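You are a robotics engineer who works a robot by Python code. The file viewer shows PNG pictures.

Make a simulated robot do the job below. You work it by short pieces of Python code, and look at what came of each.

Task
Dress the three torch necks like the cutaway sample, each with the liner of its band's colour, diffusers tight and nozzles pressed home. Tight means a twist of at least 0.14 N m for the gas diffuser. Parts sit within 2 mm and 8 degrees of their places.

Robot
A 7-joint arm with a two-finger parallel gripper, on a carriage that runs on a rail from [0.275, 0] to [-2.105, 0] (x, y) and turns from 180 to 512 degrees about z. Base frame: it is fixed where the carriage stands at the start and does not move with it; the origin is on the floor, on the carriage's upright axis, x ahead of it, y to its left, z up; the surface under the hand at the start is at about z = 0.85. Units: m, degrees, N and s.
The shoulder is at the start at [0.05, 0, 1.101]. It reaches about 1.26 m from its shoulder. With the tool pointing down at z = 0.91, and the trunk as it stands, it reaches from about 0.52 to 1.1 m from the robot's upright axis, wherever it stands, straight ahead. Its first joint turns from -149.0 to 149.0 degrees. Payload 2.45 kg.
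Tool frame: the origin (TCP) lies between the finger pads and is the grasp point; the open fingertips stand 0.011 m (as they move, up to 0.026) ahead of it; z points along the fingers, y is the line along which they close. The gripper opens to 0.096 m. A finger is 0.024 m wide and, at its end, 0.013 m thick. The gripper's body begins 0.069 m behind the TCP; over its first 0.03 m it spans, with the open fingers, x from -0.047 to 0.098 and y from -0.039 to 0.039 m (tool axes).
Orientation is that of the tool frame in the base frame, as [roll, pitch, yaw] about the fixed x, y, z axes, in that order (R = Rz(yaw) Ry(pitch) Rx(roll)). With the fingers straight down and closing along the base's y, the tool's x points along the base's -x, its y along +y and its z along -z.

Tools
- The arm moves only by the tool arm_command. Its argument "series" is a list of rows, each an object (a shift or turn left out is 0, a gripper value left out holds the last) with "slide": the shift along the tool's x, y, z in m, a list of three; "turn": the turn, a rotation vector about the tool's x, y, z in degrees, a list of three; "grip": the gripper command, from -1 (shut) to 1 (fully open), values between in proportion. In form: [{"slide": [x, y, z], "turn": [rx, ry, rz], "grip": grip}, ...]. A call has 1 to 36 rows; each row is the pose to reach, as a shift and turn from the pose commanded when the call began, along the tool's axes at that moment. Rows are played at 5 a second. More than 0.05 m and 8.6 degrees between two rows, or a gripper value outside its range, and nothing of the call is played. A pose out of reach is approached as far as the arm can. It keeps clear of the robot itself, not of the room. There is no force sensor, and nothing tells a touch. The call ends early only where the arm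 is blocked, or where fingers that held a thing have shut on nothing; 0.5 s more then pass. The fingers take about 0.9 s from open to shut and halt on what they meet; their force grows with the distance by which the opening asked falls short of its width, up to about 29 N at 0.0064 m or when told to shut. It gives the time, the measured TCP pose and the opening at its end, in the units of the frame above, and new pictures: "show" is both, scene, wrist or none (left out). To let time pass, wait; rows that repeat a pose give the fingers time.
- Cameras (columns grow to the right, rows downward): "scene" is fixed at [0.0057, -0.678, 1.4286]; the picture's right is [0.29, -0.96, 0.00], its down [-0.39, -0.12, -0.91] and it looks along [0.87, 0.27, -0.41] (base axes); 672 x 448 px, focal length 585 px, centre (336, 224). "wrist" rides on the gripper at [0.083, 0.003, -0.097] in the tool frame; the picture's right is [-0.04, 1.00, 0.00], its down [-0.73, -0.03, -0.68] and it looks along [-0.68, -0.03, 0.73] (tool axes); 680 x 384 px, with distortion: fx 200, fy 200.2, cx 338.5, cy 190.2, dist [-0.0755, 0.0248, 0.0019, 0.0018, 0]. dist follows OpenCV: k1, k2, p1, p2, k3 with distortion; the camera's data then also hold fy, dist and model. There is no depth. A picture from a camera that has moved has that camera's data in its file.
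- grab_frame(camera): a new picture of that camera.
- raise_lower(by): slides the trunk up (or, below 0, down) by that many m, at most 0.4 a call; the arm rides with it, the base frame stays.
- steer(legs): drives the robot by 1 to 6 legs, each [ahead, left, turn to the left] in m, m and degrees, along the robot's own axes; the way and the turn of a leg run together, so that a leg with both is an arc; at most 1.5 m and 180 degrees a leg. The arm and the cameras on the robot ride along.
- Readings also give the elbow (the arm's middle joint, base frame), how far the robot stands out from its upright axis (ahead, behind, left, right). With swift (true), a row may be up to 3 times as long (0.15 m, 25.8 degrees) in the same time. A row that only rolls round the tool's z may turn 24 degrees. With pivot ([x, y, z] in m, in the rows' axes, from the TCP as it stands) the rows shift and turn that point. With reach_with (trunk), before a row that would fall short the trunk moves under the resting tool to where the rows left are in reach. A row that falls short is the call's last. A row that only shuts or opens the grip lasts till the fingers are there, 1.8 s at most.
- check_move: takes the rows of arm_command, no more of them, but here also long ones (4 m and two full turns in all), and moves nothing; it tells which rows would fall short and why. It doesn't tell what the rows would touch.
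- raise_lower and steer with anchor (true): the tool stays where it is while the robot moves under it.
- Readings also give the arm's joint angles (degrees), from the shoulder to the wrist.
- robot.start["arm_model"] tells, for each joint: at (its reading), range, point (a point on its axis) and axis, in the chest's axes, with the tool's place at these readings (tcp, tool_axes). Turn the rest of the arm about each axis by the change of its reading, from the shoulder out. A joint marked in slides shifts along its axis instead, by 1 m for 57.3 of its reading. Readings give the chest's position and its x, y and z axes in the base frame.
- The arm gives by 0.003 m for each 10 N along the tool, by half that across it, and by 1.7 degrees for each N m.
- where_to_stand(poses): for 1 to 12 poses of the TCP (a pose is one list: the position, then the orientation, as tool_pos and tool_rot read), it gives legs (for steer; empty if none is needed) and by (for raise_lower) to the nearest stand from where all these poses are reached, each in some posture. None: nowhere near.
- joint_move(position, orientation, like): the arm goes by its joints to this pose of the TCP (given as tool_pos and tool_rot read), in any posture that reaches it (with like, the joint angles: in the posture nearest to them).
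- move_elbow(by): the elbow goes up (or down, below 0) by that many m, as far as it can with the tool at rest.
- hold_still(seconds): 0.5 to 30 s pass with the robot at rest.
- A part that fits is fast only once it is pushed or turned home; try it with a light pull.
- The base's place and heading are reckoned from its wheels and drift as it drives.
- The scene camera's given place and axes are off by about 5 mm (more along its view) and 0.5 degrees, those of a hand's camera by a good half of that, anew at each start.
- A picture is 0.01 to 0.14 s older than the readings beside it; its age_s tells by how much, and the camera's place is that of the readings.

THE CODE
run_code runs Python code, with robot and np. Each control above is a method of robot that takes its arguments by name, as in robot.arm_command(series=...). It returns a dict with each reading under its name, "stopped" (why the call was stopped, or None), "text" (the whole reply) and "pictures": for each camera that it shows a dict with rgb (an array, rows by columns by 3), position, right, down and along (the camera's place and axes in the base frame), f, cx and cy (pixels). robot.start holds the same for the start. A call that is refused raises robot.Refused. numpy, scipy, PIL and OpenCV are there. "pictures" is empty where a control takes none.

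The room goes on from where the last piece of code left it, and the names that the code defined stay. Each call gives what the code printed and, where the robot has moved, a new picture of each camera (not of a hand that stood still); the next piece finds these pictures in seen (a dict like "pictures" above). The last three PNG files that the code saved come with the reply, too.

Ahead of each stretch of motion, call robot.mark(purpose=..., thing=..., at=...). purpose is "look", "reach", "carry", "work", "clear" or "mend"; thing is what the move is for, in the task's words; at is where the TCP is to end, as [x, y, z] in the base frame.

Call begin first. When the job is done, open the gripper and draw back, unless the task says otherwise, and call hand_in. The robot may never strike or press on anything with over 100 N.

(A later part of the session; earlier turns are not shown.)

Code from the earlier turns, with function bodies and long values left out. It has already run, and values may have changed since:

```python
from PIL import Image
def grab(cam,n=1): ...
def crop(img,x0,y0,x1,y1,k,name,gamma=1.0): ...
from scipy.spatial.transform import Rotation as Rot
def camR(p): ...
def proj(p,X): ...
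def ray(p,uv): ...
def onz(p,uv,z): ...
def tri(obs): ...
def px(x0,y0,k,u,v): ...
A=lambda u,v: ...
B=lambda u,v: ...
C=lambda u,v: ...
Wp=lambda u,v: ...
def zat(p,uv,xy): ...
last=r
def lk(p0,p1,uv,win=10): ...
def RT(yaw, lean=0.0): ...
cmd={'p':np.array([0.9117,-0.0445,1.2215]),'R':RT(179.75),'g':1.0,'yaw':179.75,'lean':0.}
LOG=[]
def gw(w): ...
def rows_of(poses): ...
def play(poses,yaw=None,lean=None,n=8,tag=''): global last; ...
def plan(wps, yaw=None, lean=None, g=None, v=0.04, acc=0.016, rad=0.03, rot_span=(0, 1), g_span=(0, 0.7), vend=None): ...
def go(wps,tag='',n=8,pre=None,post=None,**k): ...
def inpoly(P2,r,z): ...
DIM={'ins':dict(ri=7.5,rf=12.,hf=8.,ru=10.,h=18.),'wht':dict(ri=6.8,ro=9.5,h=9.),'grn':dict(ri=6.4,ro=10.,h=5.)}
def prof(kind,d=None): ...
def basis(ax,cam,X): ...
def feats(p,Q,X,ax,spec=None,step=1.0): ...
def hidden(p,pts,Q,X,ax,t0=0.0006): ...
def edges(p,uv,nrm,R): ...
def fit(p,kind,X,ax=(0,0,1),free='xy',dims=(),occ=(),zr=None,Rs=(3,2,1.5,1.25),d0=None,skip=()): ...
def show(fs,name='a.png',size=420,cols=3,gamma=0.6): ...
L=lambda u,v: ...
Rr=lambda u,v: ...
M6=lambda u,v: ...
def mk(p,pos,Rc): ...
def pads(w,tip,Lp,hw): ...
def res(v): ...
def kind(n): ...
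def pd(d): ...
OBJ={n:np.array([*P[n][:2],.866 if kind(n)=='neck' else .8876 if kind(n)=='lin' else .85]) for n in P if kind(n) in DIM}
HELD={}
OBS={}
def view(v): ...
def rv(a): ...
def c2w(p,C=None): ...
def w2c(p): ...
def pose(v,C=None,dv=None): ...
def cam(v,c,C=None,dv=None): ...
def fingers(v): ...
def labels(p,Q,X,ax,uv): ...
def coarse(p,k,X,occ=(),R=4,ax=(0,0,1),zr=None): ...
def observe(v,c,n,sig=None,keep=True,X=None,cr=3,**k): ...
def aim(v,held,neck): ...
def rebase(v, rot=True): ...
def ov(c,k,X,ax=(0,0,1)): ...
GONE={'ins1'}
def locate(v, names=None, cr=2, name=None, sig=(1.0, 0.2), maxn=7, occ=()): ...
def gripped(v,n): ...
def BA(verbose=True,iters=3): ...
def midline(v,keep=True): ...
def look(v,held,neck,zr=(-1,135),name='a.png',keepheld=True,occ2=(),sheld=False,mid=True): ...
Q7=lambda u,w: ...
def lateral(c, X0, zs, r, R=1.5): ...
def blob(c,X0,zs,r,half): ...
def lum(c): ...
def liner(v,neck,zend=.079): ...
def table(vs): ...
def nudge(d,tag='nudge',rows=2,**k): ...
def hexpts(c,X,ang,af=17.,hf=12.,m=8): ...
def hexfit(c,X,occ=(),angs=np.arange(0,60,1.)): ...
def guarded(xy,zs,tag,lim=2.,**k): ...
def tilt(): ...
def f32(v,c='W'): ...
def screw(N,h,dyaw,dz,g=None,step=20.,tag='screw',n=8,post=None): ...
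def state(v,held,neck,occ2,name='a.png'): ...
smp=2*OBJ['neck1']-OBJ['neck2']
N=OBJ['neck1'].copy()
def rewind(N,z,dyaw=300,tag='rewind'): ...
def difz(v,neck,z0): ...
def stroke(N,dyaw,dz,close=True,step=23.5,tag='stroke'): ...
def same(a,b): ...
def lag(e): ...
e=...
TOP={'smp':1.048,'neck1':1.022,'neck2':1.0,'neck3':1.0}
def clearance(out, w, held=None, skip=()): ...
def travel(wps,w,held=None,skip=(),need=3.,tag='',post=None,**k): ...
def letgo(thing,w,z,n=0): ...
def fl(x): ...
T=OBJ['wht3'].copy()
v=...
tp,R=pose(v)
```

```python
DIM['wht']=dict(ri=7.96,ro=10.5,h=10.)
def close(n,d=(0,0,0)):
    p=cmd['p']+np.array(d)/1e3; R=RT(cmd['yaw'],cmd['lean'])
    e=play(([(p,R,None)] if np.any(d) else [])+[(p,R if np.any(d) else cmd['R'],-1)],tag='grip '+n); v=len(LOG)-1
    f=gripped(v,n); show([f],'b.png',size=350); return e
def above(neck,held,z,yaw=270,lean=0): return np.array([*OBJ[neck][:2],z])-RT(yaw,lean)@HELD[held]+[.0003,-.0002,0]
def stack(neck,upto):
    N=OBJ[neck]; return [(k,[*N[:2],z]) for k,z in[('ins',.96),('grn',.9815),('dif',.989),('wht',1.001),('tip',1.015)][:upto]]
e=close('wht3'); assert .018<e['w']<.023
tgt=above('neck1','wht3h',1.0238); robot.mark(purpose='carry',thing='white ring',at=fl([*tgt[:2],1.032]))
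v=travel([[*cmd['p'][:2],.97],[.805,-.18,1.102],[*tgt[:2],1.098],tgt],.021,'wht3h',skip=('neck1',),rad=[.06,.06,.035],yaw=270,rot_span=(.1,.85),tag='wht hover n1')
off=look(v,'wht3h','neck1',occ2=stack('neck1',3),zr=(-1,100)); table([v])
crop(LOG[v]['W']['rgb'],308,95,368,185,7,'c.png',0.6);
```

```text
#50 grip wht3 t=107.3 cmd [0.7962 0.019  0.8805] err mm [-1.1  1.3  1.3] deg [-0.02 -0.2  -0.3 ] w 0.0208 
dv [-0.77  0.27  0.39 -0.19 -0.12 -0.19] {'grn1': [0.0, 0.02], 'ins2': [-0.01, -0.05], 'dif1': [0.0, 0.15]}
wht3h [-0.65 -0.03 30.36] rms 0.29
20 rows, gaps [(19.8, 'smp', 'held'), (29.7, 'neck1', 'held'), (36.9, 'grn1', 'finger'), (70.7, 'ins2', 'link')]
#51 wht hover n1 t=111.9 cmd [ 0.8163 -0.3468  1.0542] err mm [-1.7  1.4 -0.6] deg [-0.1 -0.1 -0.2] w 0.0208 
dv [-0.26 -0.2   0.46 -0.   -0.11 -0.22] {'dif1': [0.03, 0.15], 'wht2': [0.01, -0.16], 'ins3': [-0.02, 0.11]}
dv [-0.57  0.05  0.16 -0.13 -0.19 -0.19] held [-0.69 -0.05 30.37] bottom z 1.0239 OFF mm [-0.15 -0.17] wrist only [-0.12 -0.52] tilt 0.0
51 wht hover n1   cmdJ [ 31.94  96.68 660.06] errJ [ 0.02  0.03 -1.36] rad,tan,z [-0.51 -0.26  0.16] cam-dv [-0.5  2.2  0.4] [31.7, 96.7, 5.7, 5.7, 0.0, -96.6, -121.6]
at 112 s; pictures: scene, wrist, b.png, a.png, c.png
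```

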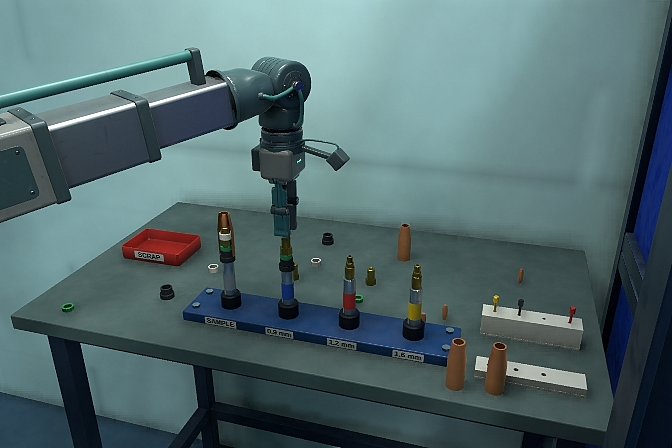

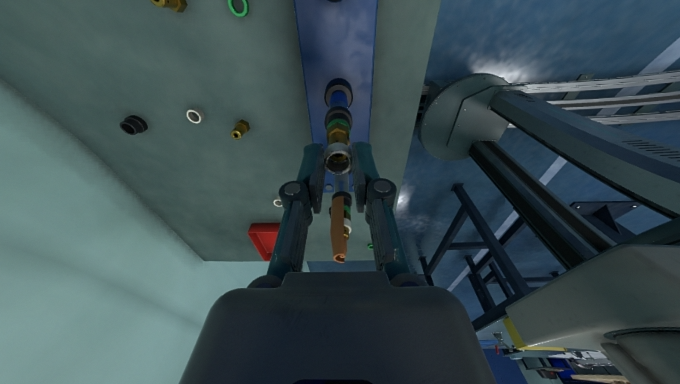

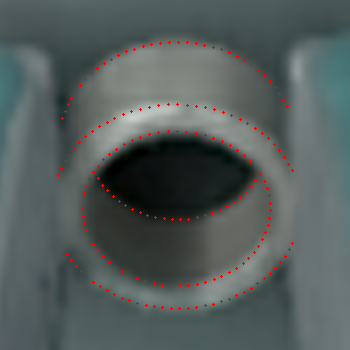

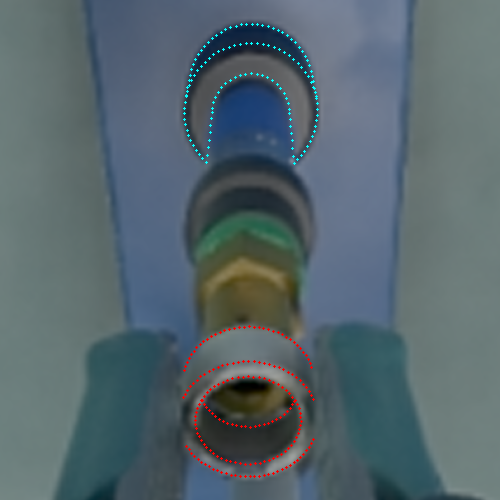

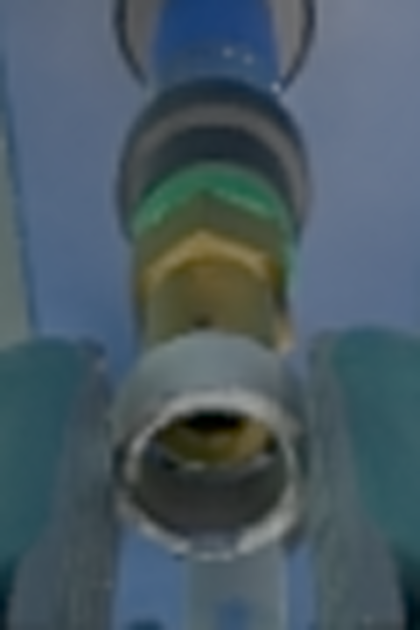

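```python
hz=HELD['wht3h'][2]
v=guarded(cmd['p'][:2]+[0,.0002],[1.0172+hz,.9998+hz],'wht down')
off=look(v,'wht3h','neck1',occ2=stack('neck1',3),zr=(-1,100),keepheld=False); table([v])
```

```text
#52 wht down t=113.1 cmd [ 0.8163 -0.3466  1.0476] err mm [-0.4  0.   0.2] deg [-0.1  0.  -0.2] w 0.0208 
  load -0.5
#53 wht down t=114.6 cmd [ 0.8163 -0.3466  1.0302] err mm [0.2 0.6 2.1] deg [-0.2 -0.1 -0.2] w 0.0208 
  load 1.7
dv [ 0.16 -0.25  1.43 -0.01 -0.32 -0.27] {'dif1': [0.14, 0.11], 'wht2': [-0.04, -0.02], 'ins3': [-0.01, 0.08]}
dv [-0.39 -0.37  1.62 -0.1  -0.37 -0.22] held [-0.68 -0.05 30.38] bottom z 1.0013 OFF mm [ 0.12 -0.41] wrist only [ 0.   -0.84] tilt 1.7
53 wht down       cmdJ [ 31.93  94.6  657.6 ] errJ [ 0.08  0.15 -1.4 ] rad,tan,z [-0.14 -0.52  1.62] cam-dv [1.  2.7 1.1] [31.6, 94.8, 5.6, 5.6, 0.0, -94.6, -121.6]
at 115 s; pictures: scene, wrist, a.png
```

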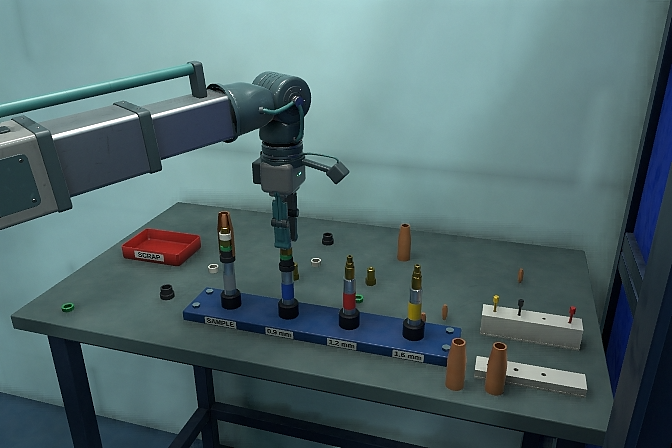

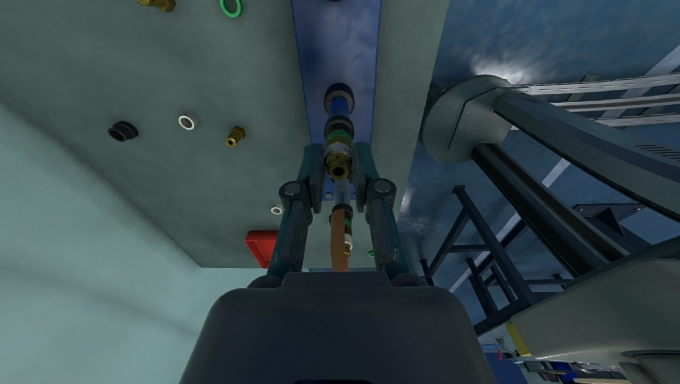

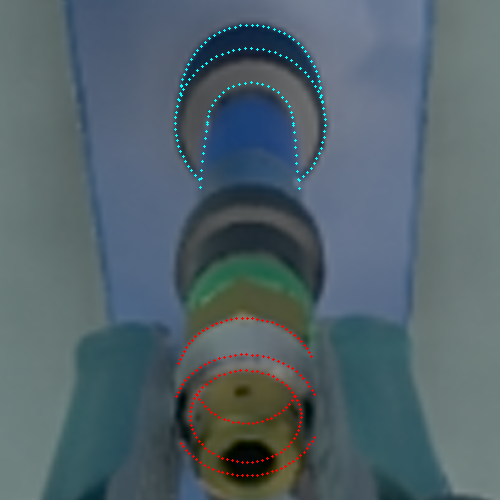

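```python
c=cam(51,'W')
for x0 in(.861,.771):
    pts=np.array([[x0,y,.8697] for y in np.linspace(-.42,-.31,12)]); uv=proj(c,pts); d=proj(c,pts+[.001,0,0])-uv; k=np.linalg.norm(d,axis=1); o,w=edges(c,uv,d/k[:,None],3); print(x0,np.round(o/k,1))
print(OBJ['tip1'],OBJ['tip2'],OBJ['neck3'])
fs=[observe(v,'W',n,cr=0,keep=False,dims=list(DIM['tip']),free='') for v,n in[(16,'tip1'),(17,'tip1'),(16,'tip2'),(17,'tip2')]]
for f in fs: print(pd(f['d']))
show(fs,size=400,cols=4); crop(LOG[17]['W']['rgb'],470,30,650,160,7,'b.png',.7)
crop(LOG[41]['S']['rgb'],235,110,365,270,6,'c.png',.6);
```

```text
0.861 [-0.4 -0.7 -0.3 -0.9 -0.4 -0.3 -0.2 -0.7 -0.7 -0.5 -0.4 -0.1]
0.771 [ 0.2  0.4  0.5  2.5  0.5 -0.2  0.2 -0.1 -0.3  1.8  0.3 -0.2]
[ 0.8706 -0.5737  0.8502] [ 0.9085 -0.6065  0.8502] [ 0.8165 -0.566   0.8695]
{'r0': 2.62, 'h0': 7.37, 'r1': 4.95, 'h1': 20.97, 'r2': 2.82, 'h': 29.52}
{'r0': 2.8, 'h0': 7.25, 'r1': 4.97, 'h1': 20.69, 'r2': 2.82, 'h': 29.42}
{'r0': 2.63, 'h0': 7.42, 'r1': 4.92, 'h1': 20.08, 'r2': 2.82, 'h': 29.63}
{'r0': 2.68, 'h0': 7.11, 'r1': 4.91, 'h1': 19.54, 'r2': 2.79, 'h': 29.52}
at 115 s; pictures: a.png, b.png, c.png
```

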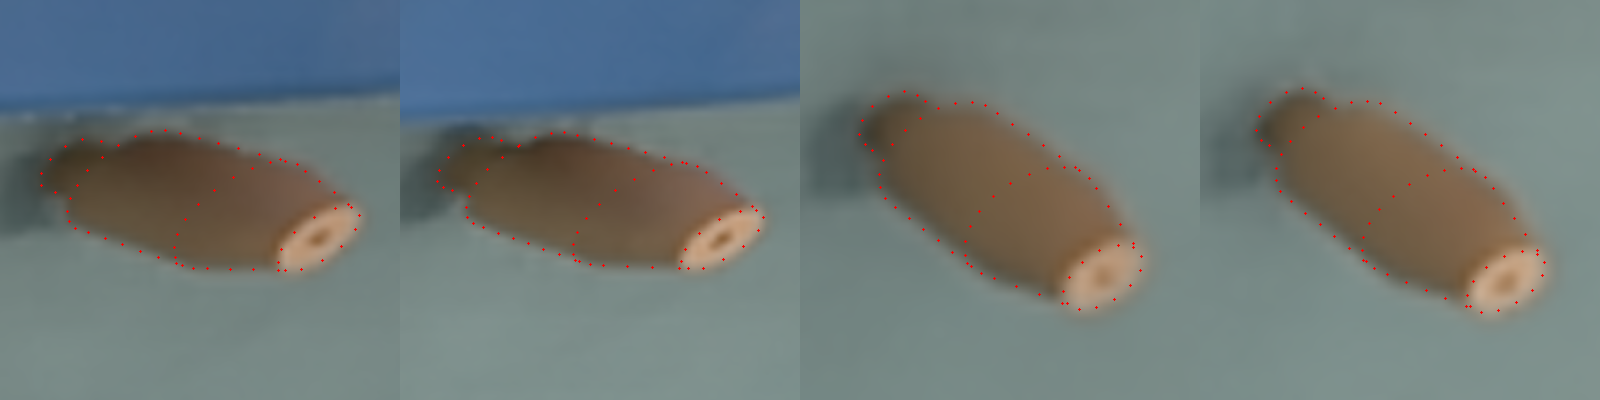

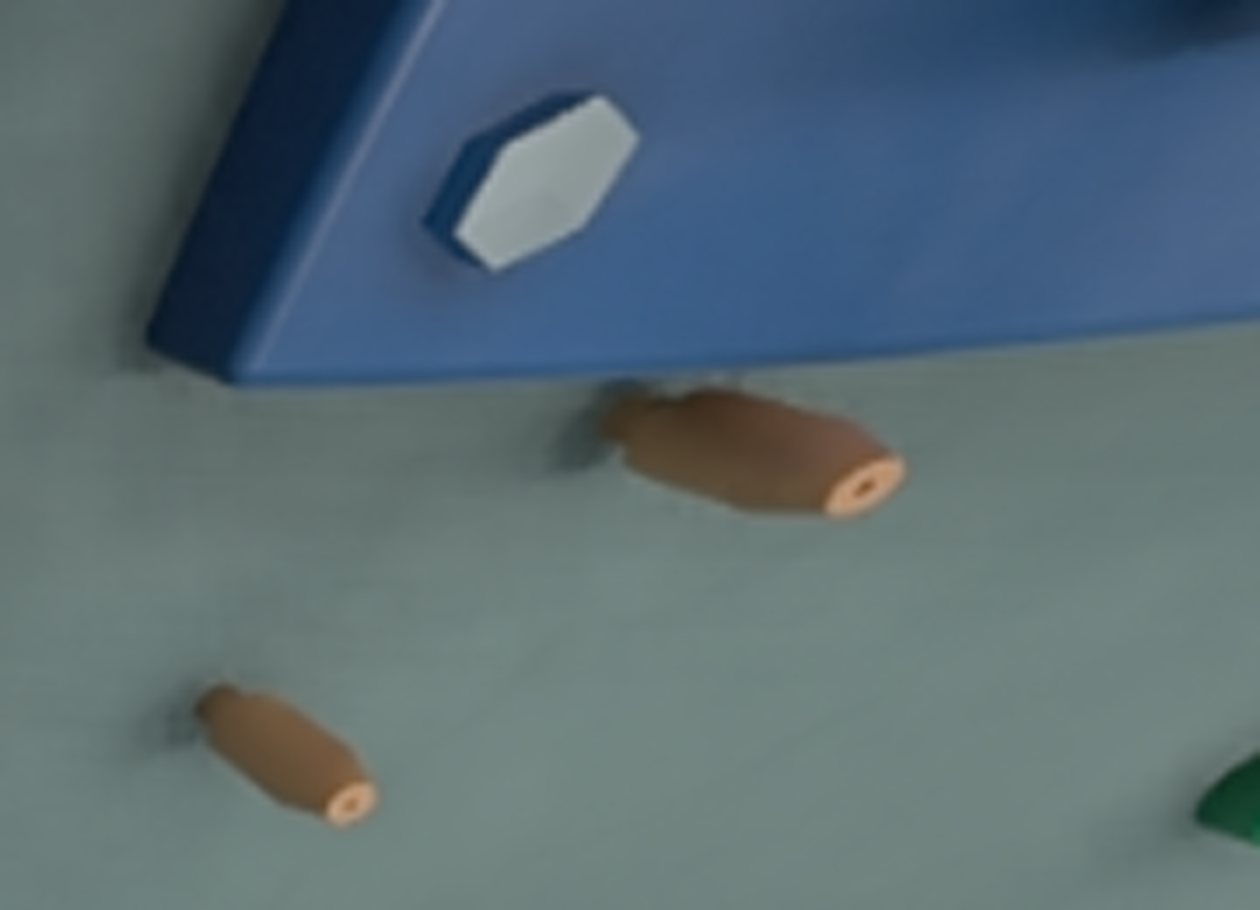

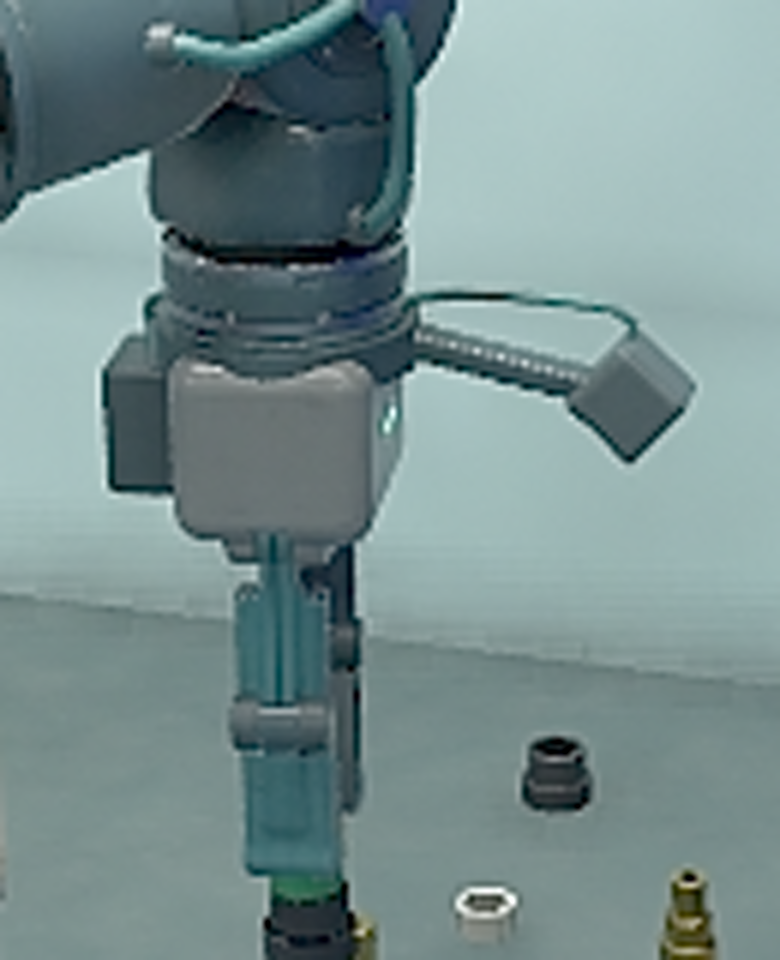

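```python
DIM['tip']=dict(r0=2.8,h0=6.7,r1=4.95,h1=20.6,r2=2.85,h=29.6)
ROLL=[13.]
def plan(wps,yaw=None,lean=None,g=None,v=0.04,acc=0.016,rad=0.03,rot_span=(0,1),g_span=(0,0.7),vend=None):
    pts=[cmd['p']]+[np.array(w,float) for w in wps]
    yaw=cmd['yaw'] if yaw is None else yaw; lean=cmd['lean'] if lean is None else lean
    path=[pts[0]]
    for i in range(1,len(pts)-1):
        a,b,c=pts[i-1],pts[i],pts[i+1]; la,lc=np.linalg.norm(a-b),np.linalg.norm(c-b)
        ri=rad[i-1] if np.ndim(rad) else rad
        da=min(ri,la*(0.95 if i==1 else .5)); dc=min(ri,lc*(0.95 if i==len(pts)-2 else .5))
        p0=b+(a-b)/la*da; p2=b+(c-b)/lc*dc
        path+= [(1-t)**2*p0+2*t*(1-t)*b+t*t*p2 for t in np.linspace(0,1,30)]
    path.append(pts[-1]); path=np.array(path)
    s=np.r_[0,np.cumsum(np.linalg.norm(np.diff(path,axis=0),axis=1))]; L=max(s[-1],1e-6)
    M=600; u=np.linspace(0,1,M+1); Q=np.stack([np.interp(u*L,s,path[:,k]) for k in range(3)],1)
    def ramp(u,a,b):
        t=np.clip((u-a)/(b-a),0,1); return 0.5*t+0.5*t*t*(3-2*t)
    f=ramp(u,*rot_span); ang=np.hypot(yaw-cmd['yaw'],lean-cmd['lean'])
    ds=L/M; vm=np.full(M+1,float(v)); amax=ROLL[0] if lean==0 and cmd['lean']==0 else 7.6
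    vm=np.minimum(vm,amax/np.maximum(np.gradient(f)*ang/ds,1e-9))
    kap=np.linalg.norm(np.gradient(np.gradient(Q,axis=0),axis=0),axis=1)/ds**2
    kap=np.convolve(kap,np.ones(15)/15,'same'); vm=np.minimum(vm,np.sqrt(acc/np.maximum(kap,1e-6)))
    vm[0]=0; vm[-1]=0
    for i in range(M): vm[i+1]=min(vm[i+1],np.sqrt(vm[i]**2+2*acc*ds))
    for i in range(M,0,-1): vm[i-1]=min(vm[i-1],np.sqrt(vm[i]**2+2*acc*0.6*ds))
    t=np.r_[0,np.cumsum(2*ds/(vm[1:]+vm[:-1]))]; n=max(1,int(np.ceil(t[-1])))
    out=[]
    for k in range(1,n+1):
        uk=np.interp(k/n*t[-1],t,u); fk=ramp(uk,*rot_span)
        p=np.array([np.interp(uk,u,Q[:,j]) for j in range(3)])
        out.append((p,RT(cmd['yaw']+fk*(yaw-cmd['yaw']),cmd['lean']+fk*(lean-cmd['lean'])),g if g is not None and uk>=g_span[0] else None))
    return out,yaw,lean
for k in [k for k in OBS if k[0]==53]: OBS.pop(k)
letgo('white ring',.031,1.06)
cmd['R']=rv([-.1,-.15,-.15])@cmd['R']
T=OBJ['tip1'].copy(); robot.mark(purpose='reach',thing='contact tip',at=fl([T[0]+.006,T[1],.887]))
args=dict(wps=[[*cmd['p'][:2],1.08],[.875,-.40,1.08],[.886,T[1],1.055],[.8785,T[1],.903]],w=.031,skip=('neck1',),need=0,rad=[.025,.04,.05],yaw=0,rot_span=(.03,.78),tag='pre tip1',acc=.012)
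try: v=travel(**args)
except robot.Refused as ex: print('refused',ex); ROLL[0]=7.9
else:
    locate(v,cr=3,name='a.png'); tp,R=pose(v); print(tp,R.T@(OBJ['tip1']-tp)*1e3)
    crop(LOG[v]['S']['rgb'],360,200,480,350,6,'b.png',0.6)
```

```text
#54 let go t=115.4 cmd [ 0.8163 -0.3466  1.0302] err mm [-1.7  1.4  0.1] deg [-0.2 -0.1 -0.2] w 0.0306 
28 rows, gaps [(0.8, 'neck3', 'body'), (7.5, 'plate', 'finger'), (10.5, 'tip1', 'finger'), (13.3, 'tip2', 'finger')]
would fall short: row 16, 17, 18, 19, 20, 21, 22, 23, 24, 25, 26, 27, 28 (row 16: joint 7 at its end (1 is at the shoulder); short by 0.006 m and 135.0 degrees; another posture of the arm reaches the last pose; with reach_with the robot looks for a place from which the rows are in reach)
Traceback (most recent call last):
  File "code62", line 39, in <module>
    try: v=travel(**args)
           ~~~~~~^^^^^^^^
  File "code58", line 29, in travel
    go(wps,tag=tag,post=post,**k); return len(LOG)-1
    ~~^^^^^^^^^^^^^^^^^^^^^^^^^^^
  File "code7", line 72, in go
    if 'every row is in reach' not in c: print(c); raise RuntimeError('reach')
                                                   ^^^^^^^^^^^^^^^^^^^^^^^^^^^
RuntimeError: reach
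at 115 s; pictures: scene, wrist
```

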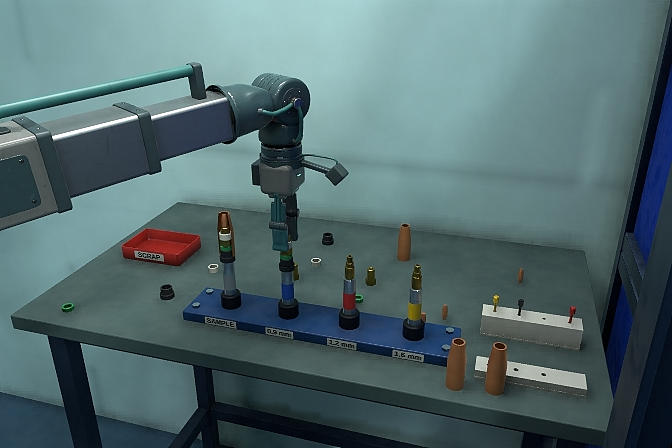

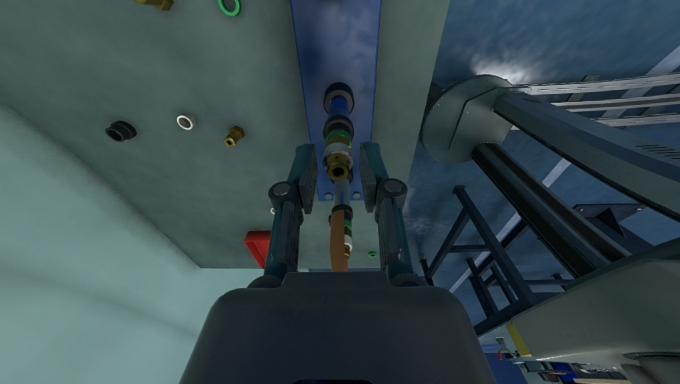

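```python
def unwrap(rows):
    prev=np.zeros(3); out=[]
    for r in rows:
        t=np.array(r['turn']); a=np.linalg.norm(t)
        if a>1e-6:
            t2=t*(a-360)/a
            if np.linalg.norm(t2-prev)<np.linalg.norm(t-prev): t=t2
        out.append(dict(r,turn=fl(t))); prev=t
    return out
def go(wps,tag='',n=8,pre=None,post=None,**k):
    out,yaw,lean=plan(wps,**k)
    if pre is not None: out=[(cmd['p'].copy(),cmd['R'].copy(),pre)]+out
    if post is not None: out=out+[(out[-1][0],out[-1][1],post)]
    assert len(out)<=36,len(out)
    c=robot.check_move(series=unwrap(rows_of(out)))['text']
    if 'every row is in reach' not in c: print(c); raise RuntimeError('reach')
    return play(out,yaw,lean,n,tag)
try: v=travel(**args)
except robot.Refused as ex: print('refused',ex); ROLL[0]=7.9
else:
    locate(v,cr=3,name='a.png'); tp,R=pose(v); print(tp,R.T@(OBJ['tip1']-tp)*1e3)
    crop(LOG[v]['S']['rgb'],360,200,480,350,6,'b.png',0.6)
```

```text
28 rows, gaps [(0.8, 'neck3', 'body'), (7.5, 'plate', 'finger'), (10.5, 'tip1', 'finger'), (13.3, 'tip2', 'finger')]
refused row 3 steps farther than a row can; nothing moved
at 115 s; pictures: scene, wrist
```

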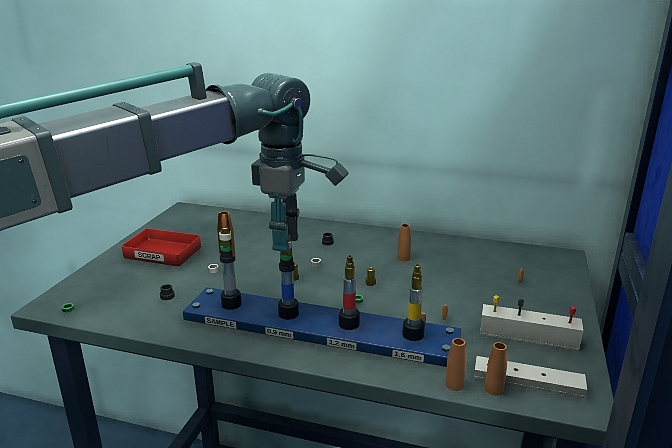

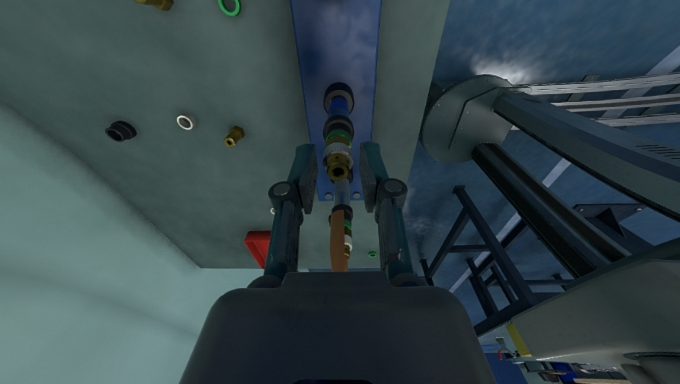

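```python
def play(poses,yaw=None,lean=None,n=8,tag='',swift=False):
    global last
    r=robot.arm_command(series=rows_of(poses),**({'swift':True} if swift else {})); last=r
    cmd['p']=np.array(poses[-1][0],float); cmd['R']=poses[-1][1].copy()
    for p,R,g in poses:
        if g is not None: cmd['g']=g
    if yaw is not None: cmd['yaw']=yaw
    if lean is not None: cmd['lean']=lean
    Rm=Rot.from_euler('xyz',r['tool_rot'],degrees=True).as_matrix()
    e={'tag':tag,'cp':cmd['p'].copy(),'cR':cmd['R'].copy(),'mp':np.array(r['tool_pos']),'mR':Rm,'w':r['gripper_width'],'r':{k:v for k,v in r.items() if k!='pictures'}}
    if n: 
        e['W']=grab('wrist',n); e['S']=grab('scene',2)
        for c in 'WS': e[c]['rgb']=e[c]['rgb'].astype(np.float16)
    LOG.append(e)
    print('#%d %s t=%.1f cmd'%(len(LOG)-1,tag,r['time']),cmd['p'],'err mm',np.round((e['mp']-e['cp'])*1000,1),'deg',np.round(Rot.from_matrix(Rm@cmd['R'].T).as_rotvec(degrees=True),2),'w',r['gripper_width'],('STOPPED: '+str(r['stopped'])) if r['stopped'] else '')
    if r['stopped']: print(r['text']); raise RuntimeError('stopped')
    return e
def go(wps,tag='',n=8,pre=None,post=None,swift=False,**k):
    out,yaw,lean=plan(wps,**k)
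    if pre is not None: out=[(cmd['p'].copy(),cmd['R'].copy(),pre)]+out
    if post is not None: out=out+[(out[-1][0],out[-1][1],post)]
    assert len(out)<=36,len(out)
    c=robot.check_move(series=unwrap(rows_of(out)))['text']
    if 'every row is in reach' not in c: print(c); raise RuntimeError('reach')
    return play(out,yaw,lean,n,tag,swift=ROLL[0]>8.5)
ROLL[0]=13.
args['wps'][-1]=[.880,T[1],.903]; args['wps'][-2][0]=.89
try: v=travel(**args)
finally: ROLL[0]=7.9
locate(v,cr=3,name='a.png'); tp,R=pose(v); print(tp,R.T@(OBJ['tip1']-tp)*1e3)
crop(LOG[v]['S']['rgb'],360,200,480,350,6,'b.png',0.6);
```

```text
28 rows, gaps [(2.3, 'neck3', 'body'), (8.5, 'plate', 'finger'), (10.5, 'tip1', 'finger'), (11.8, 'tip2', 'finger')]
#55 pre tip1 t=121.4 cmd [ 0.88   -0.5737  0.903 ] err mm [-0.1  0.1  0.6] deg [ 0.3  0.2 -0. ] w 0.0306 
dv [ 0.37  0.49  0.86  0.1  -0.04  0.04] {'tip2': [0.01, 0.03], 'tip1': [-0.01, -0.03], 'grn3': [0.0, 0.03]}
[ 0.8803 -0.5733  0.9039] [-9.8396  0.6321 53.7714]
at 121 s; pictures: scene, wrist, a.png, b.png
```

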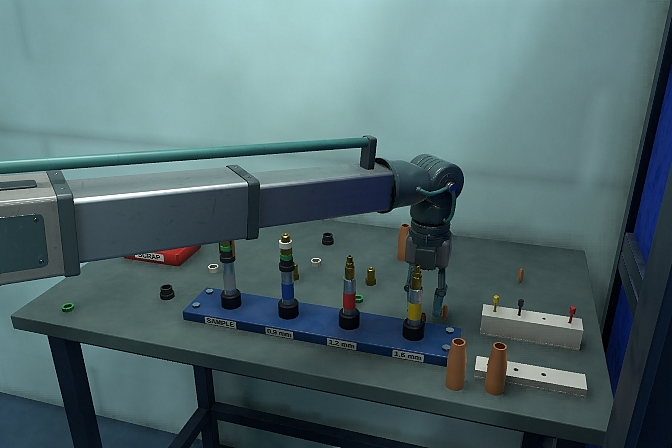

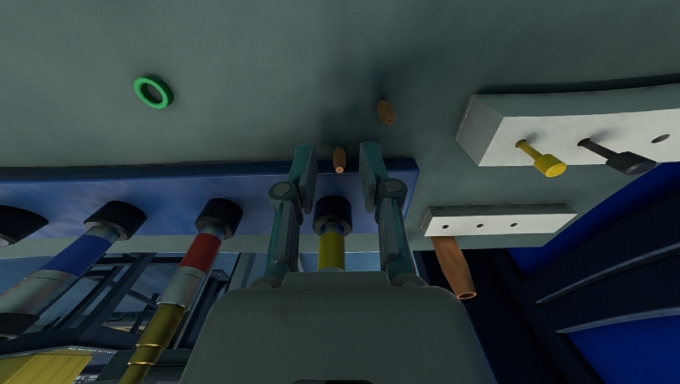

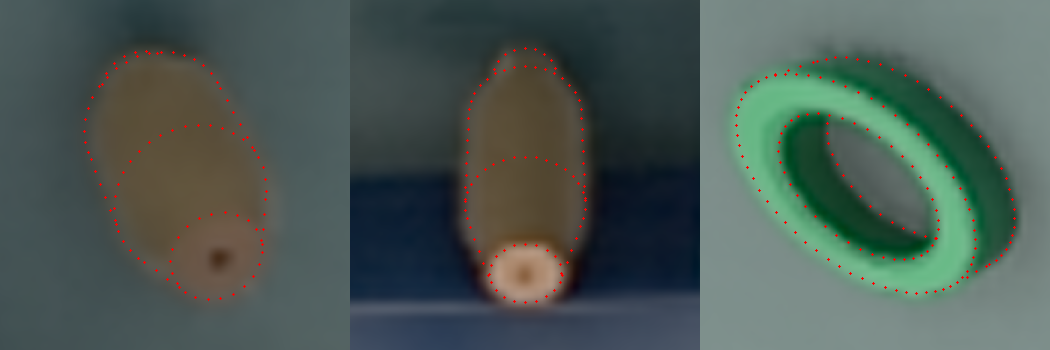

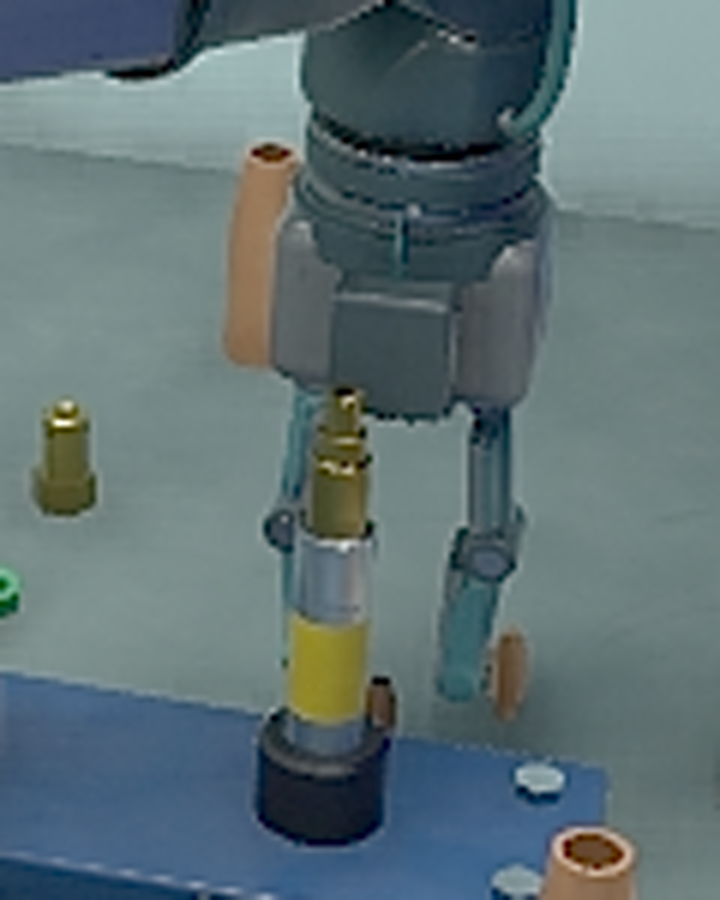

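```python
e=go([[.8762,-.5742,.8868]],acc=.005,g=gw(.017),tag='at tip1'); v=len(LOG)-1
locate(v,cr=2,name='a.png'); tp,R=pose(v); print(tp,R.T@(OBJ['tip1']-tp)*1e3,tilt())
```

```text
#56 at tip1 t=122.6 cmd [ 0.8762 -0.5742  0.8868] err mm [-1.8  1.8  1.4] deg [ 0.3  0.2 -0. ] w 0.0167 
dv [-0.36  0.34  0.8   0.11 -0.03  0.05] {'tip2': [-0.01, 0.0], 'tip1': [0.02, -0.09], 'grn3': [0.0, 0.03]}
[ 0.8758 -0.5739  0.8877] [-5.238  -0.0091 37.5763] 0.0
at 123 s; pictures: scene, wrist, a.png
```

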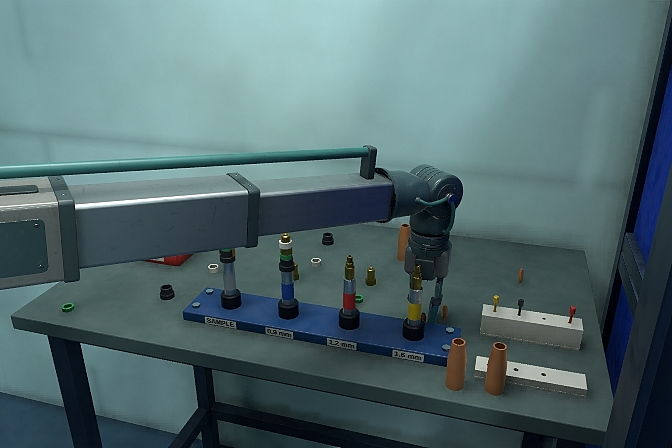

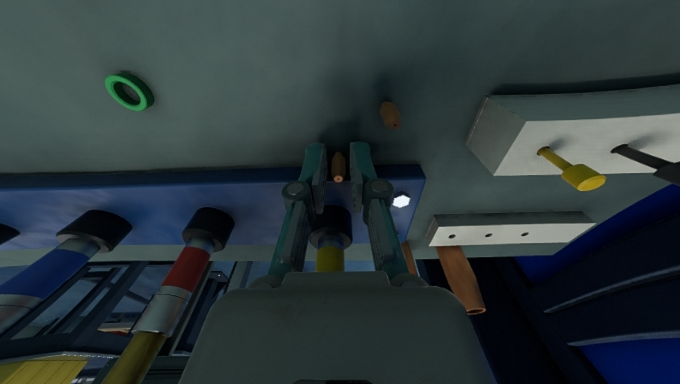

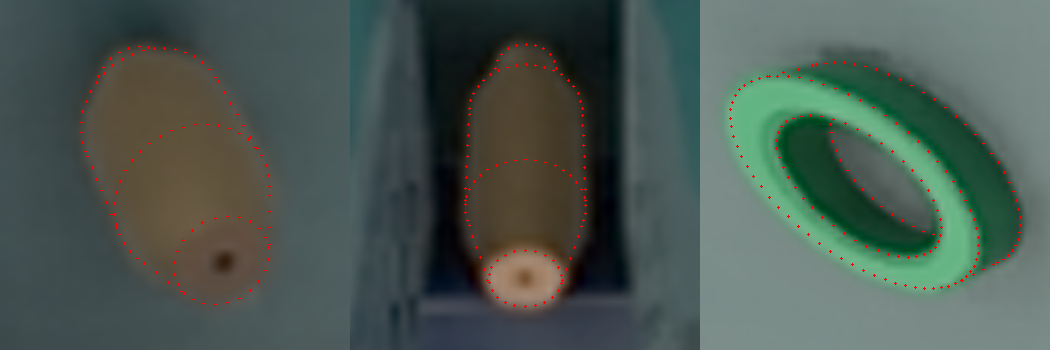

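```python
e=close('tip1'); assert .007<e['w']<.012
tgt=above('neck1','tip1h',1.0238,yaw=90); robot.mark(purpose='carry',thing='contact tip',at=fl([*tgt[:2],1.052]))
v=travel([[.888,cmd['p'][1],1.03],[.86,-.45,1.085],[*tgt[:2],1.085],tgt],.0105,'tip1h',skip=('neck1',),need=-3,rad=[.04,.05,.02],yaw=90,rot_span=(.3,.9),tag='tip hover n1',acc=.012)
off=look(v,'tip1h','neck1',occ2=stack('neck1',4),zr=(-1,100)); table([v])
Image.fromarray(np.hstack([crop(LOG[v]['W']['rgb'],313,105,363,190,10,None,0.6),crop(LOG[v]['S']['rgb'],260,190,310,275,10,None,0.7)])).save('c.png')
```

```text
#57 grip tip1 t=123.3 cmd [ 0.8762 -0.5742  0.8868] err mm [-1.8  1.7  1.3] deg [ 0.3  0.2 -0. ] w 0.01 
dv [-0.3   0.34  0.69  0.07 -0.02  0.06] {'tip2': [0.0, 0.0], 'grn3': [0.0, 0.02]}
tip1h [-5.18 -0.04 37.49] rms 0.29
21 rows, gaps [(0.0, 'neck3', 'body'), (1.8, 'neck1', 'held'), (2.3, 'plate', 'finger'), (18.6, 'tip2', 'finger')]
#58 tip hover n1 t=127.9 cmd [ 0.8164 -0.3411  1.0613] err mm [0.3 1.4 0.7] deg [ 0.   0.2 -0.2] w 0.01 
dv [ 0.89  0.05 -0.75  0.15  0.11 -0.11] {'dif1': [0.03, 0.34], 'grn3': [0.06, -0.04], 'wht2': [-0.06, -0.04], 'dif2': [-0.01, 0.21], 'ins3': [0.06, -0.04], 'noz1': [-0.06, -0.08]}
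dv [ 0.89  0.33 -0.98  0.11  0.09 -0.13] held [-5.1  -0.02 37.45] bottom z 1.0228 OFF mm [1.2  0.37] wrist only [1.24 0.63] tilt 0.0
58 tip hover n1   cmdJ [ 31.51  97.33 657.98] errJ [-0.05 -0.1   0.94] rad,tan,z [ 0.58  0.75 -0.98] cam-dv [ 1.4  1.4 -0.5] [31.1, 97.3, 5.7, 5.7, 0.0, -97.6, 58.8]
at 128 s; pictures: scene, wrist, b.png, a.png, c.png
```

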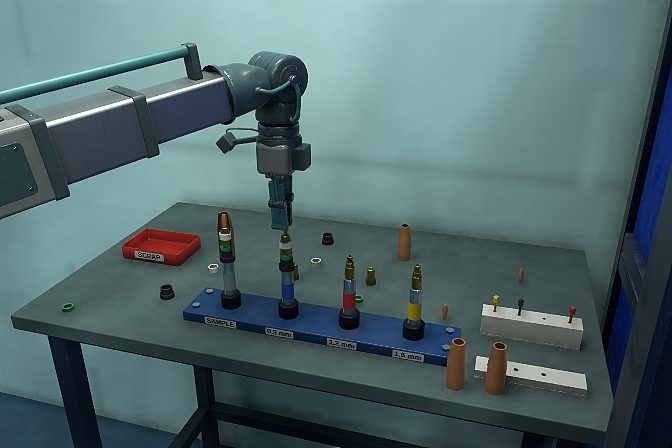

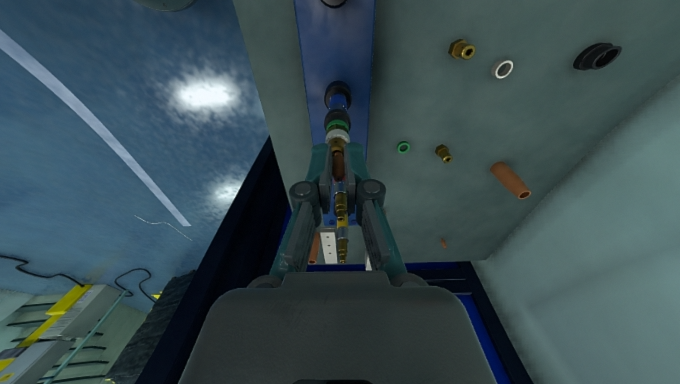

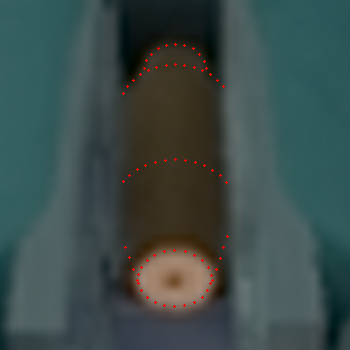

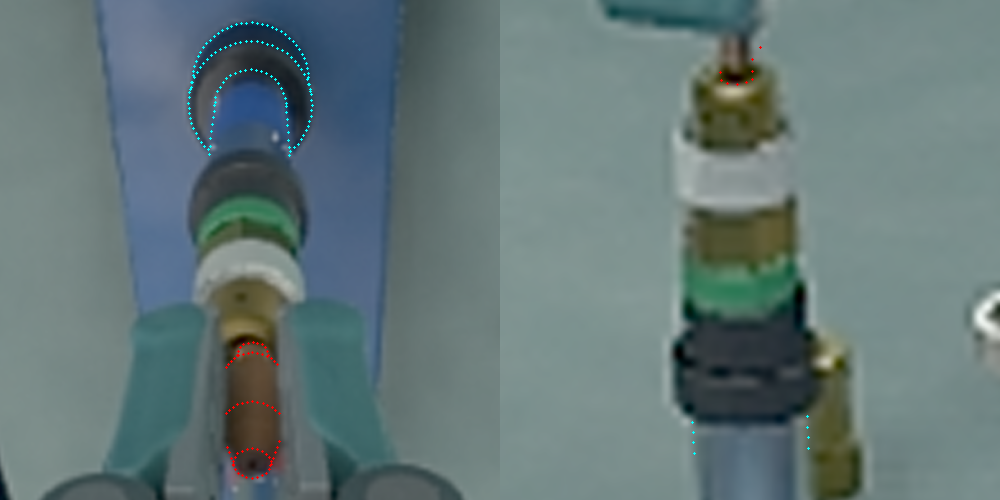

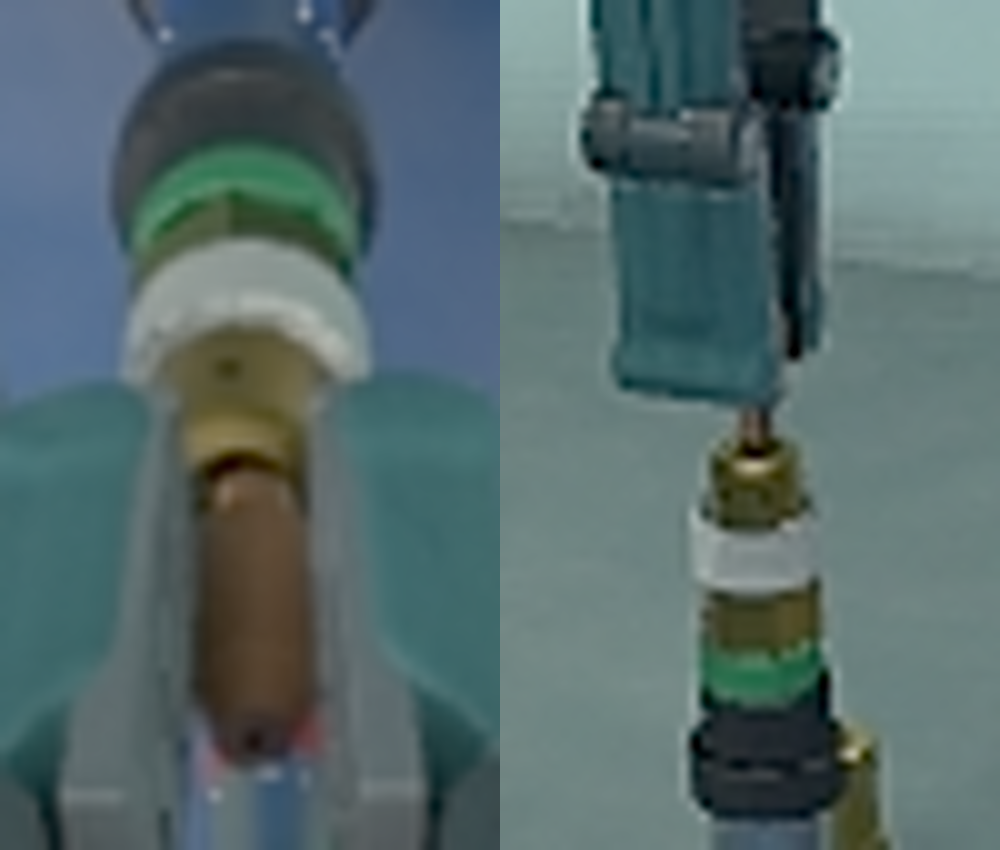

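```python
def enter(off,depth,tag,gain=.85):
    p=cmd['p']-np.r_[np.array(off)*gain,0]; R=RT(cmd['yaw'],cmd['lean']); fr=[0,.2,.55,1] if np.linalg.norm(off)>.0004 else [.2,.55,1]
    play([(p-[0,0,depth*f],R,None) for f in fr],tag=tag); print('  load',tilt()); return len(LOG)-1
v=enter(off,.005,'tip enter')
off=look(v,'tip1h','neck1',occ2=stack('neck1',4),zr=(-1,100),keepheld=False); table([v])
Image.fromarray(np.hstack([crop(LOG[v]['W']['rgb'],313,105,363,190,8,None,0.6),crop(LOG[v]['S']['rgb'],260,190,310,275,8,None,0.7)])).save('a.png')
```

```text
#59 tip enter t=129.2 cmd [ 0.8154 -0.3414  1.0563] err mm [-0.3  1.4  0.5] deg [ 0.1  0.2 -0.2] w 0.01 
  load -0.9
dv [ 0.59 -0.04 -0.68  0.15  0.08 -0.1 ] {'dif1': [-0.03, 0.28], 'grn3': [0.07, -0.08], 'wht2': [-0.02, -0.04], 'dif2': [-0.06, 0.21], 'ins3': [0.05, -0.04], 'noz1': [-0.06, -0.05]}
dv [ 0.36  0.04 -0.56  0.15  0.07 -0.11] held [-5.04 -0.02 37.39] bottom z 1.0183 OFF mm [-0.33 -0.11] wrist only [-0.36 -0.18] tilt -0.9
59 tip enter      cmdJ [ 31.58  96.9  656.66] errJ [ 0.01 -0.06  0.75] rad,tan,z [ 0.29  0.22 -0.56] cam-dv [ 1.9  1.9 -0.2] [31.2, 96.9, 5.6, 5.6, 0.0, -97.2, 58.7]
at 129 s; pictures: scene, wrist, a.png
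```

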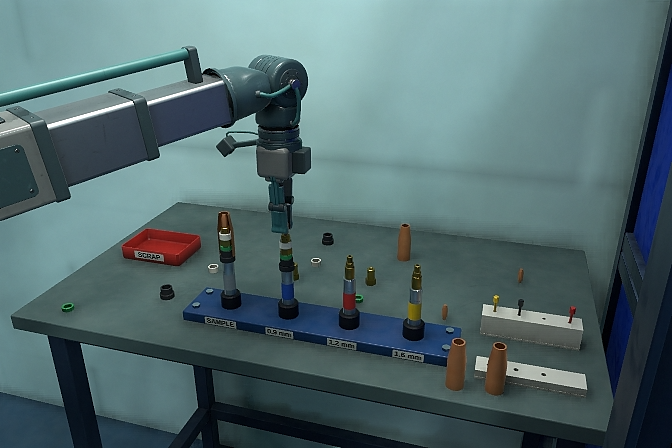

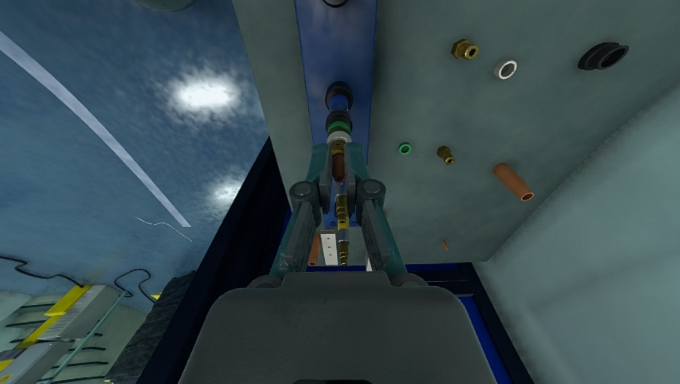

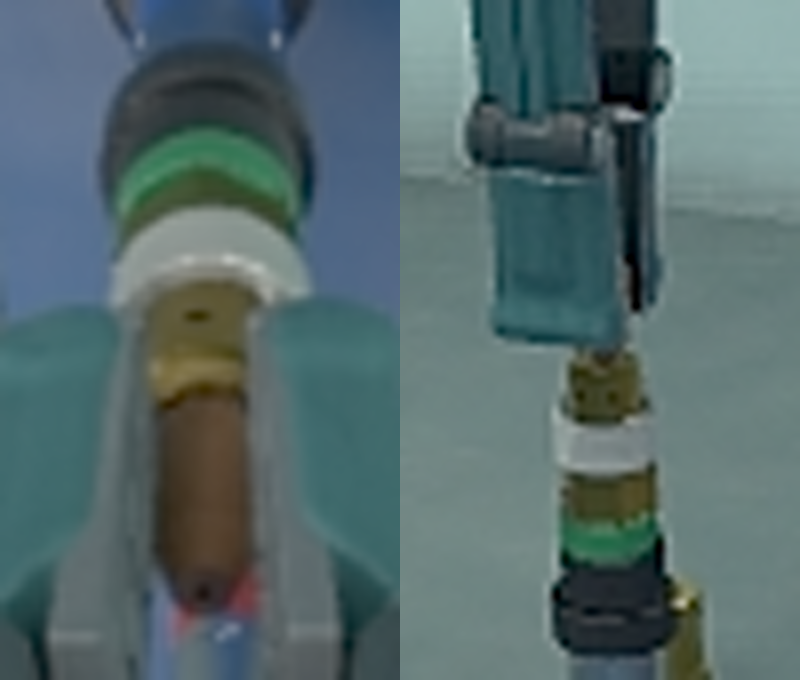

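```python
e=nudge([.2,0,-5.8],rows=3,tag='tip seat'); v=len(LOG)-1
off=look(v,'tip1h','neck1',occ2=stack('neck1',4),zr=(-1,100),keepheld=False); table([v])
def sank(a,b):
    # how far the hand really went down between two views, from the scene camera (mm)
    c=cam(a,'S'); tp,R=pose(a); out=[]
    for dz in(0.,.02,.09):
        X=tp+[0,0,dz]; uv=proj(c,X); d=proj(c,X-[0,0,.001])-uv; out.append((lk(f32(a,'S'),f32(b,'S'),uv,9)-uv)@d/(d@d))
    return np.round(out,1)
print(sank(v-1,v),sank(v-2,v-1))
Image.fromarray(np.hstack([crop(LOG[v]['W']['rgb'],313,105,363,190,8,None,0.6),crop(LOG[v]['S']['rgb'],260,190,310,275,8,None,0.7)])).save('a.png')
```

```text
#60 tip seat t=130.0 cmd [ 0.8156 -0.3414  1.0505] err mm [0.  1.4 2.6] deg [-0.1  0.2 -0.2] w 0.01 
dv [ 0.1  -0.02  0.87  0.06  0.03 -0.11] {'dif1': [0.01, 0.33], 'grn3': [-0.03, -0.04], 'wht2': [0.0, 0.02], 'dif2': [-0.03, 0.3], 'ins3': [0.02, -0.03], 'noz1': [-0.0, -0.07]}
dv [ 0.03  0.06  0.83  0.05  0.01 -0.11] held [-5.05 -0.02 37.4 ] bottom z 1.0139 OFF mm [-0.42 -0.14] wrist only [-0.39 -0.15] tilt 2.7
60 tip seat       cmdJ [ 31.57  96.4  656.16] errJ [0.01 0.07 0.24] rad,tan,z [-0.01  0.06  0.83] cam-dv [2.2 1.6 1.1] [31.2, 96.6, 5.6, 5.6, 0.0, -96.7, 58.7]
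[4.9 4.7 4.1] [5.1 5.1 5.8]
at 130 s; pictures: scene, wrist, a.png
```

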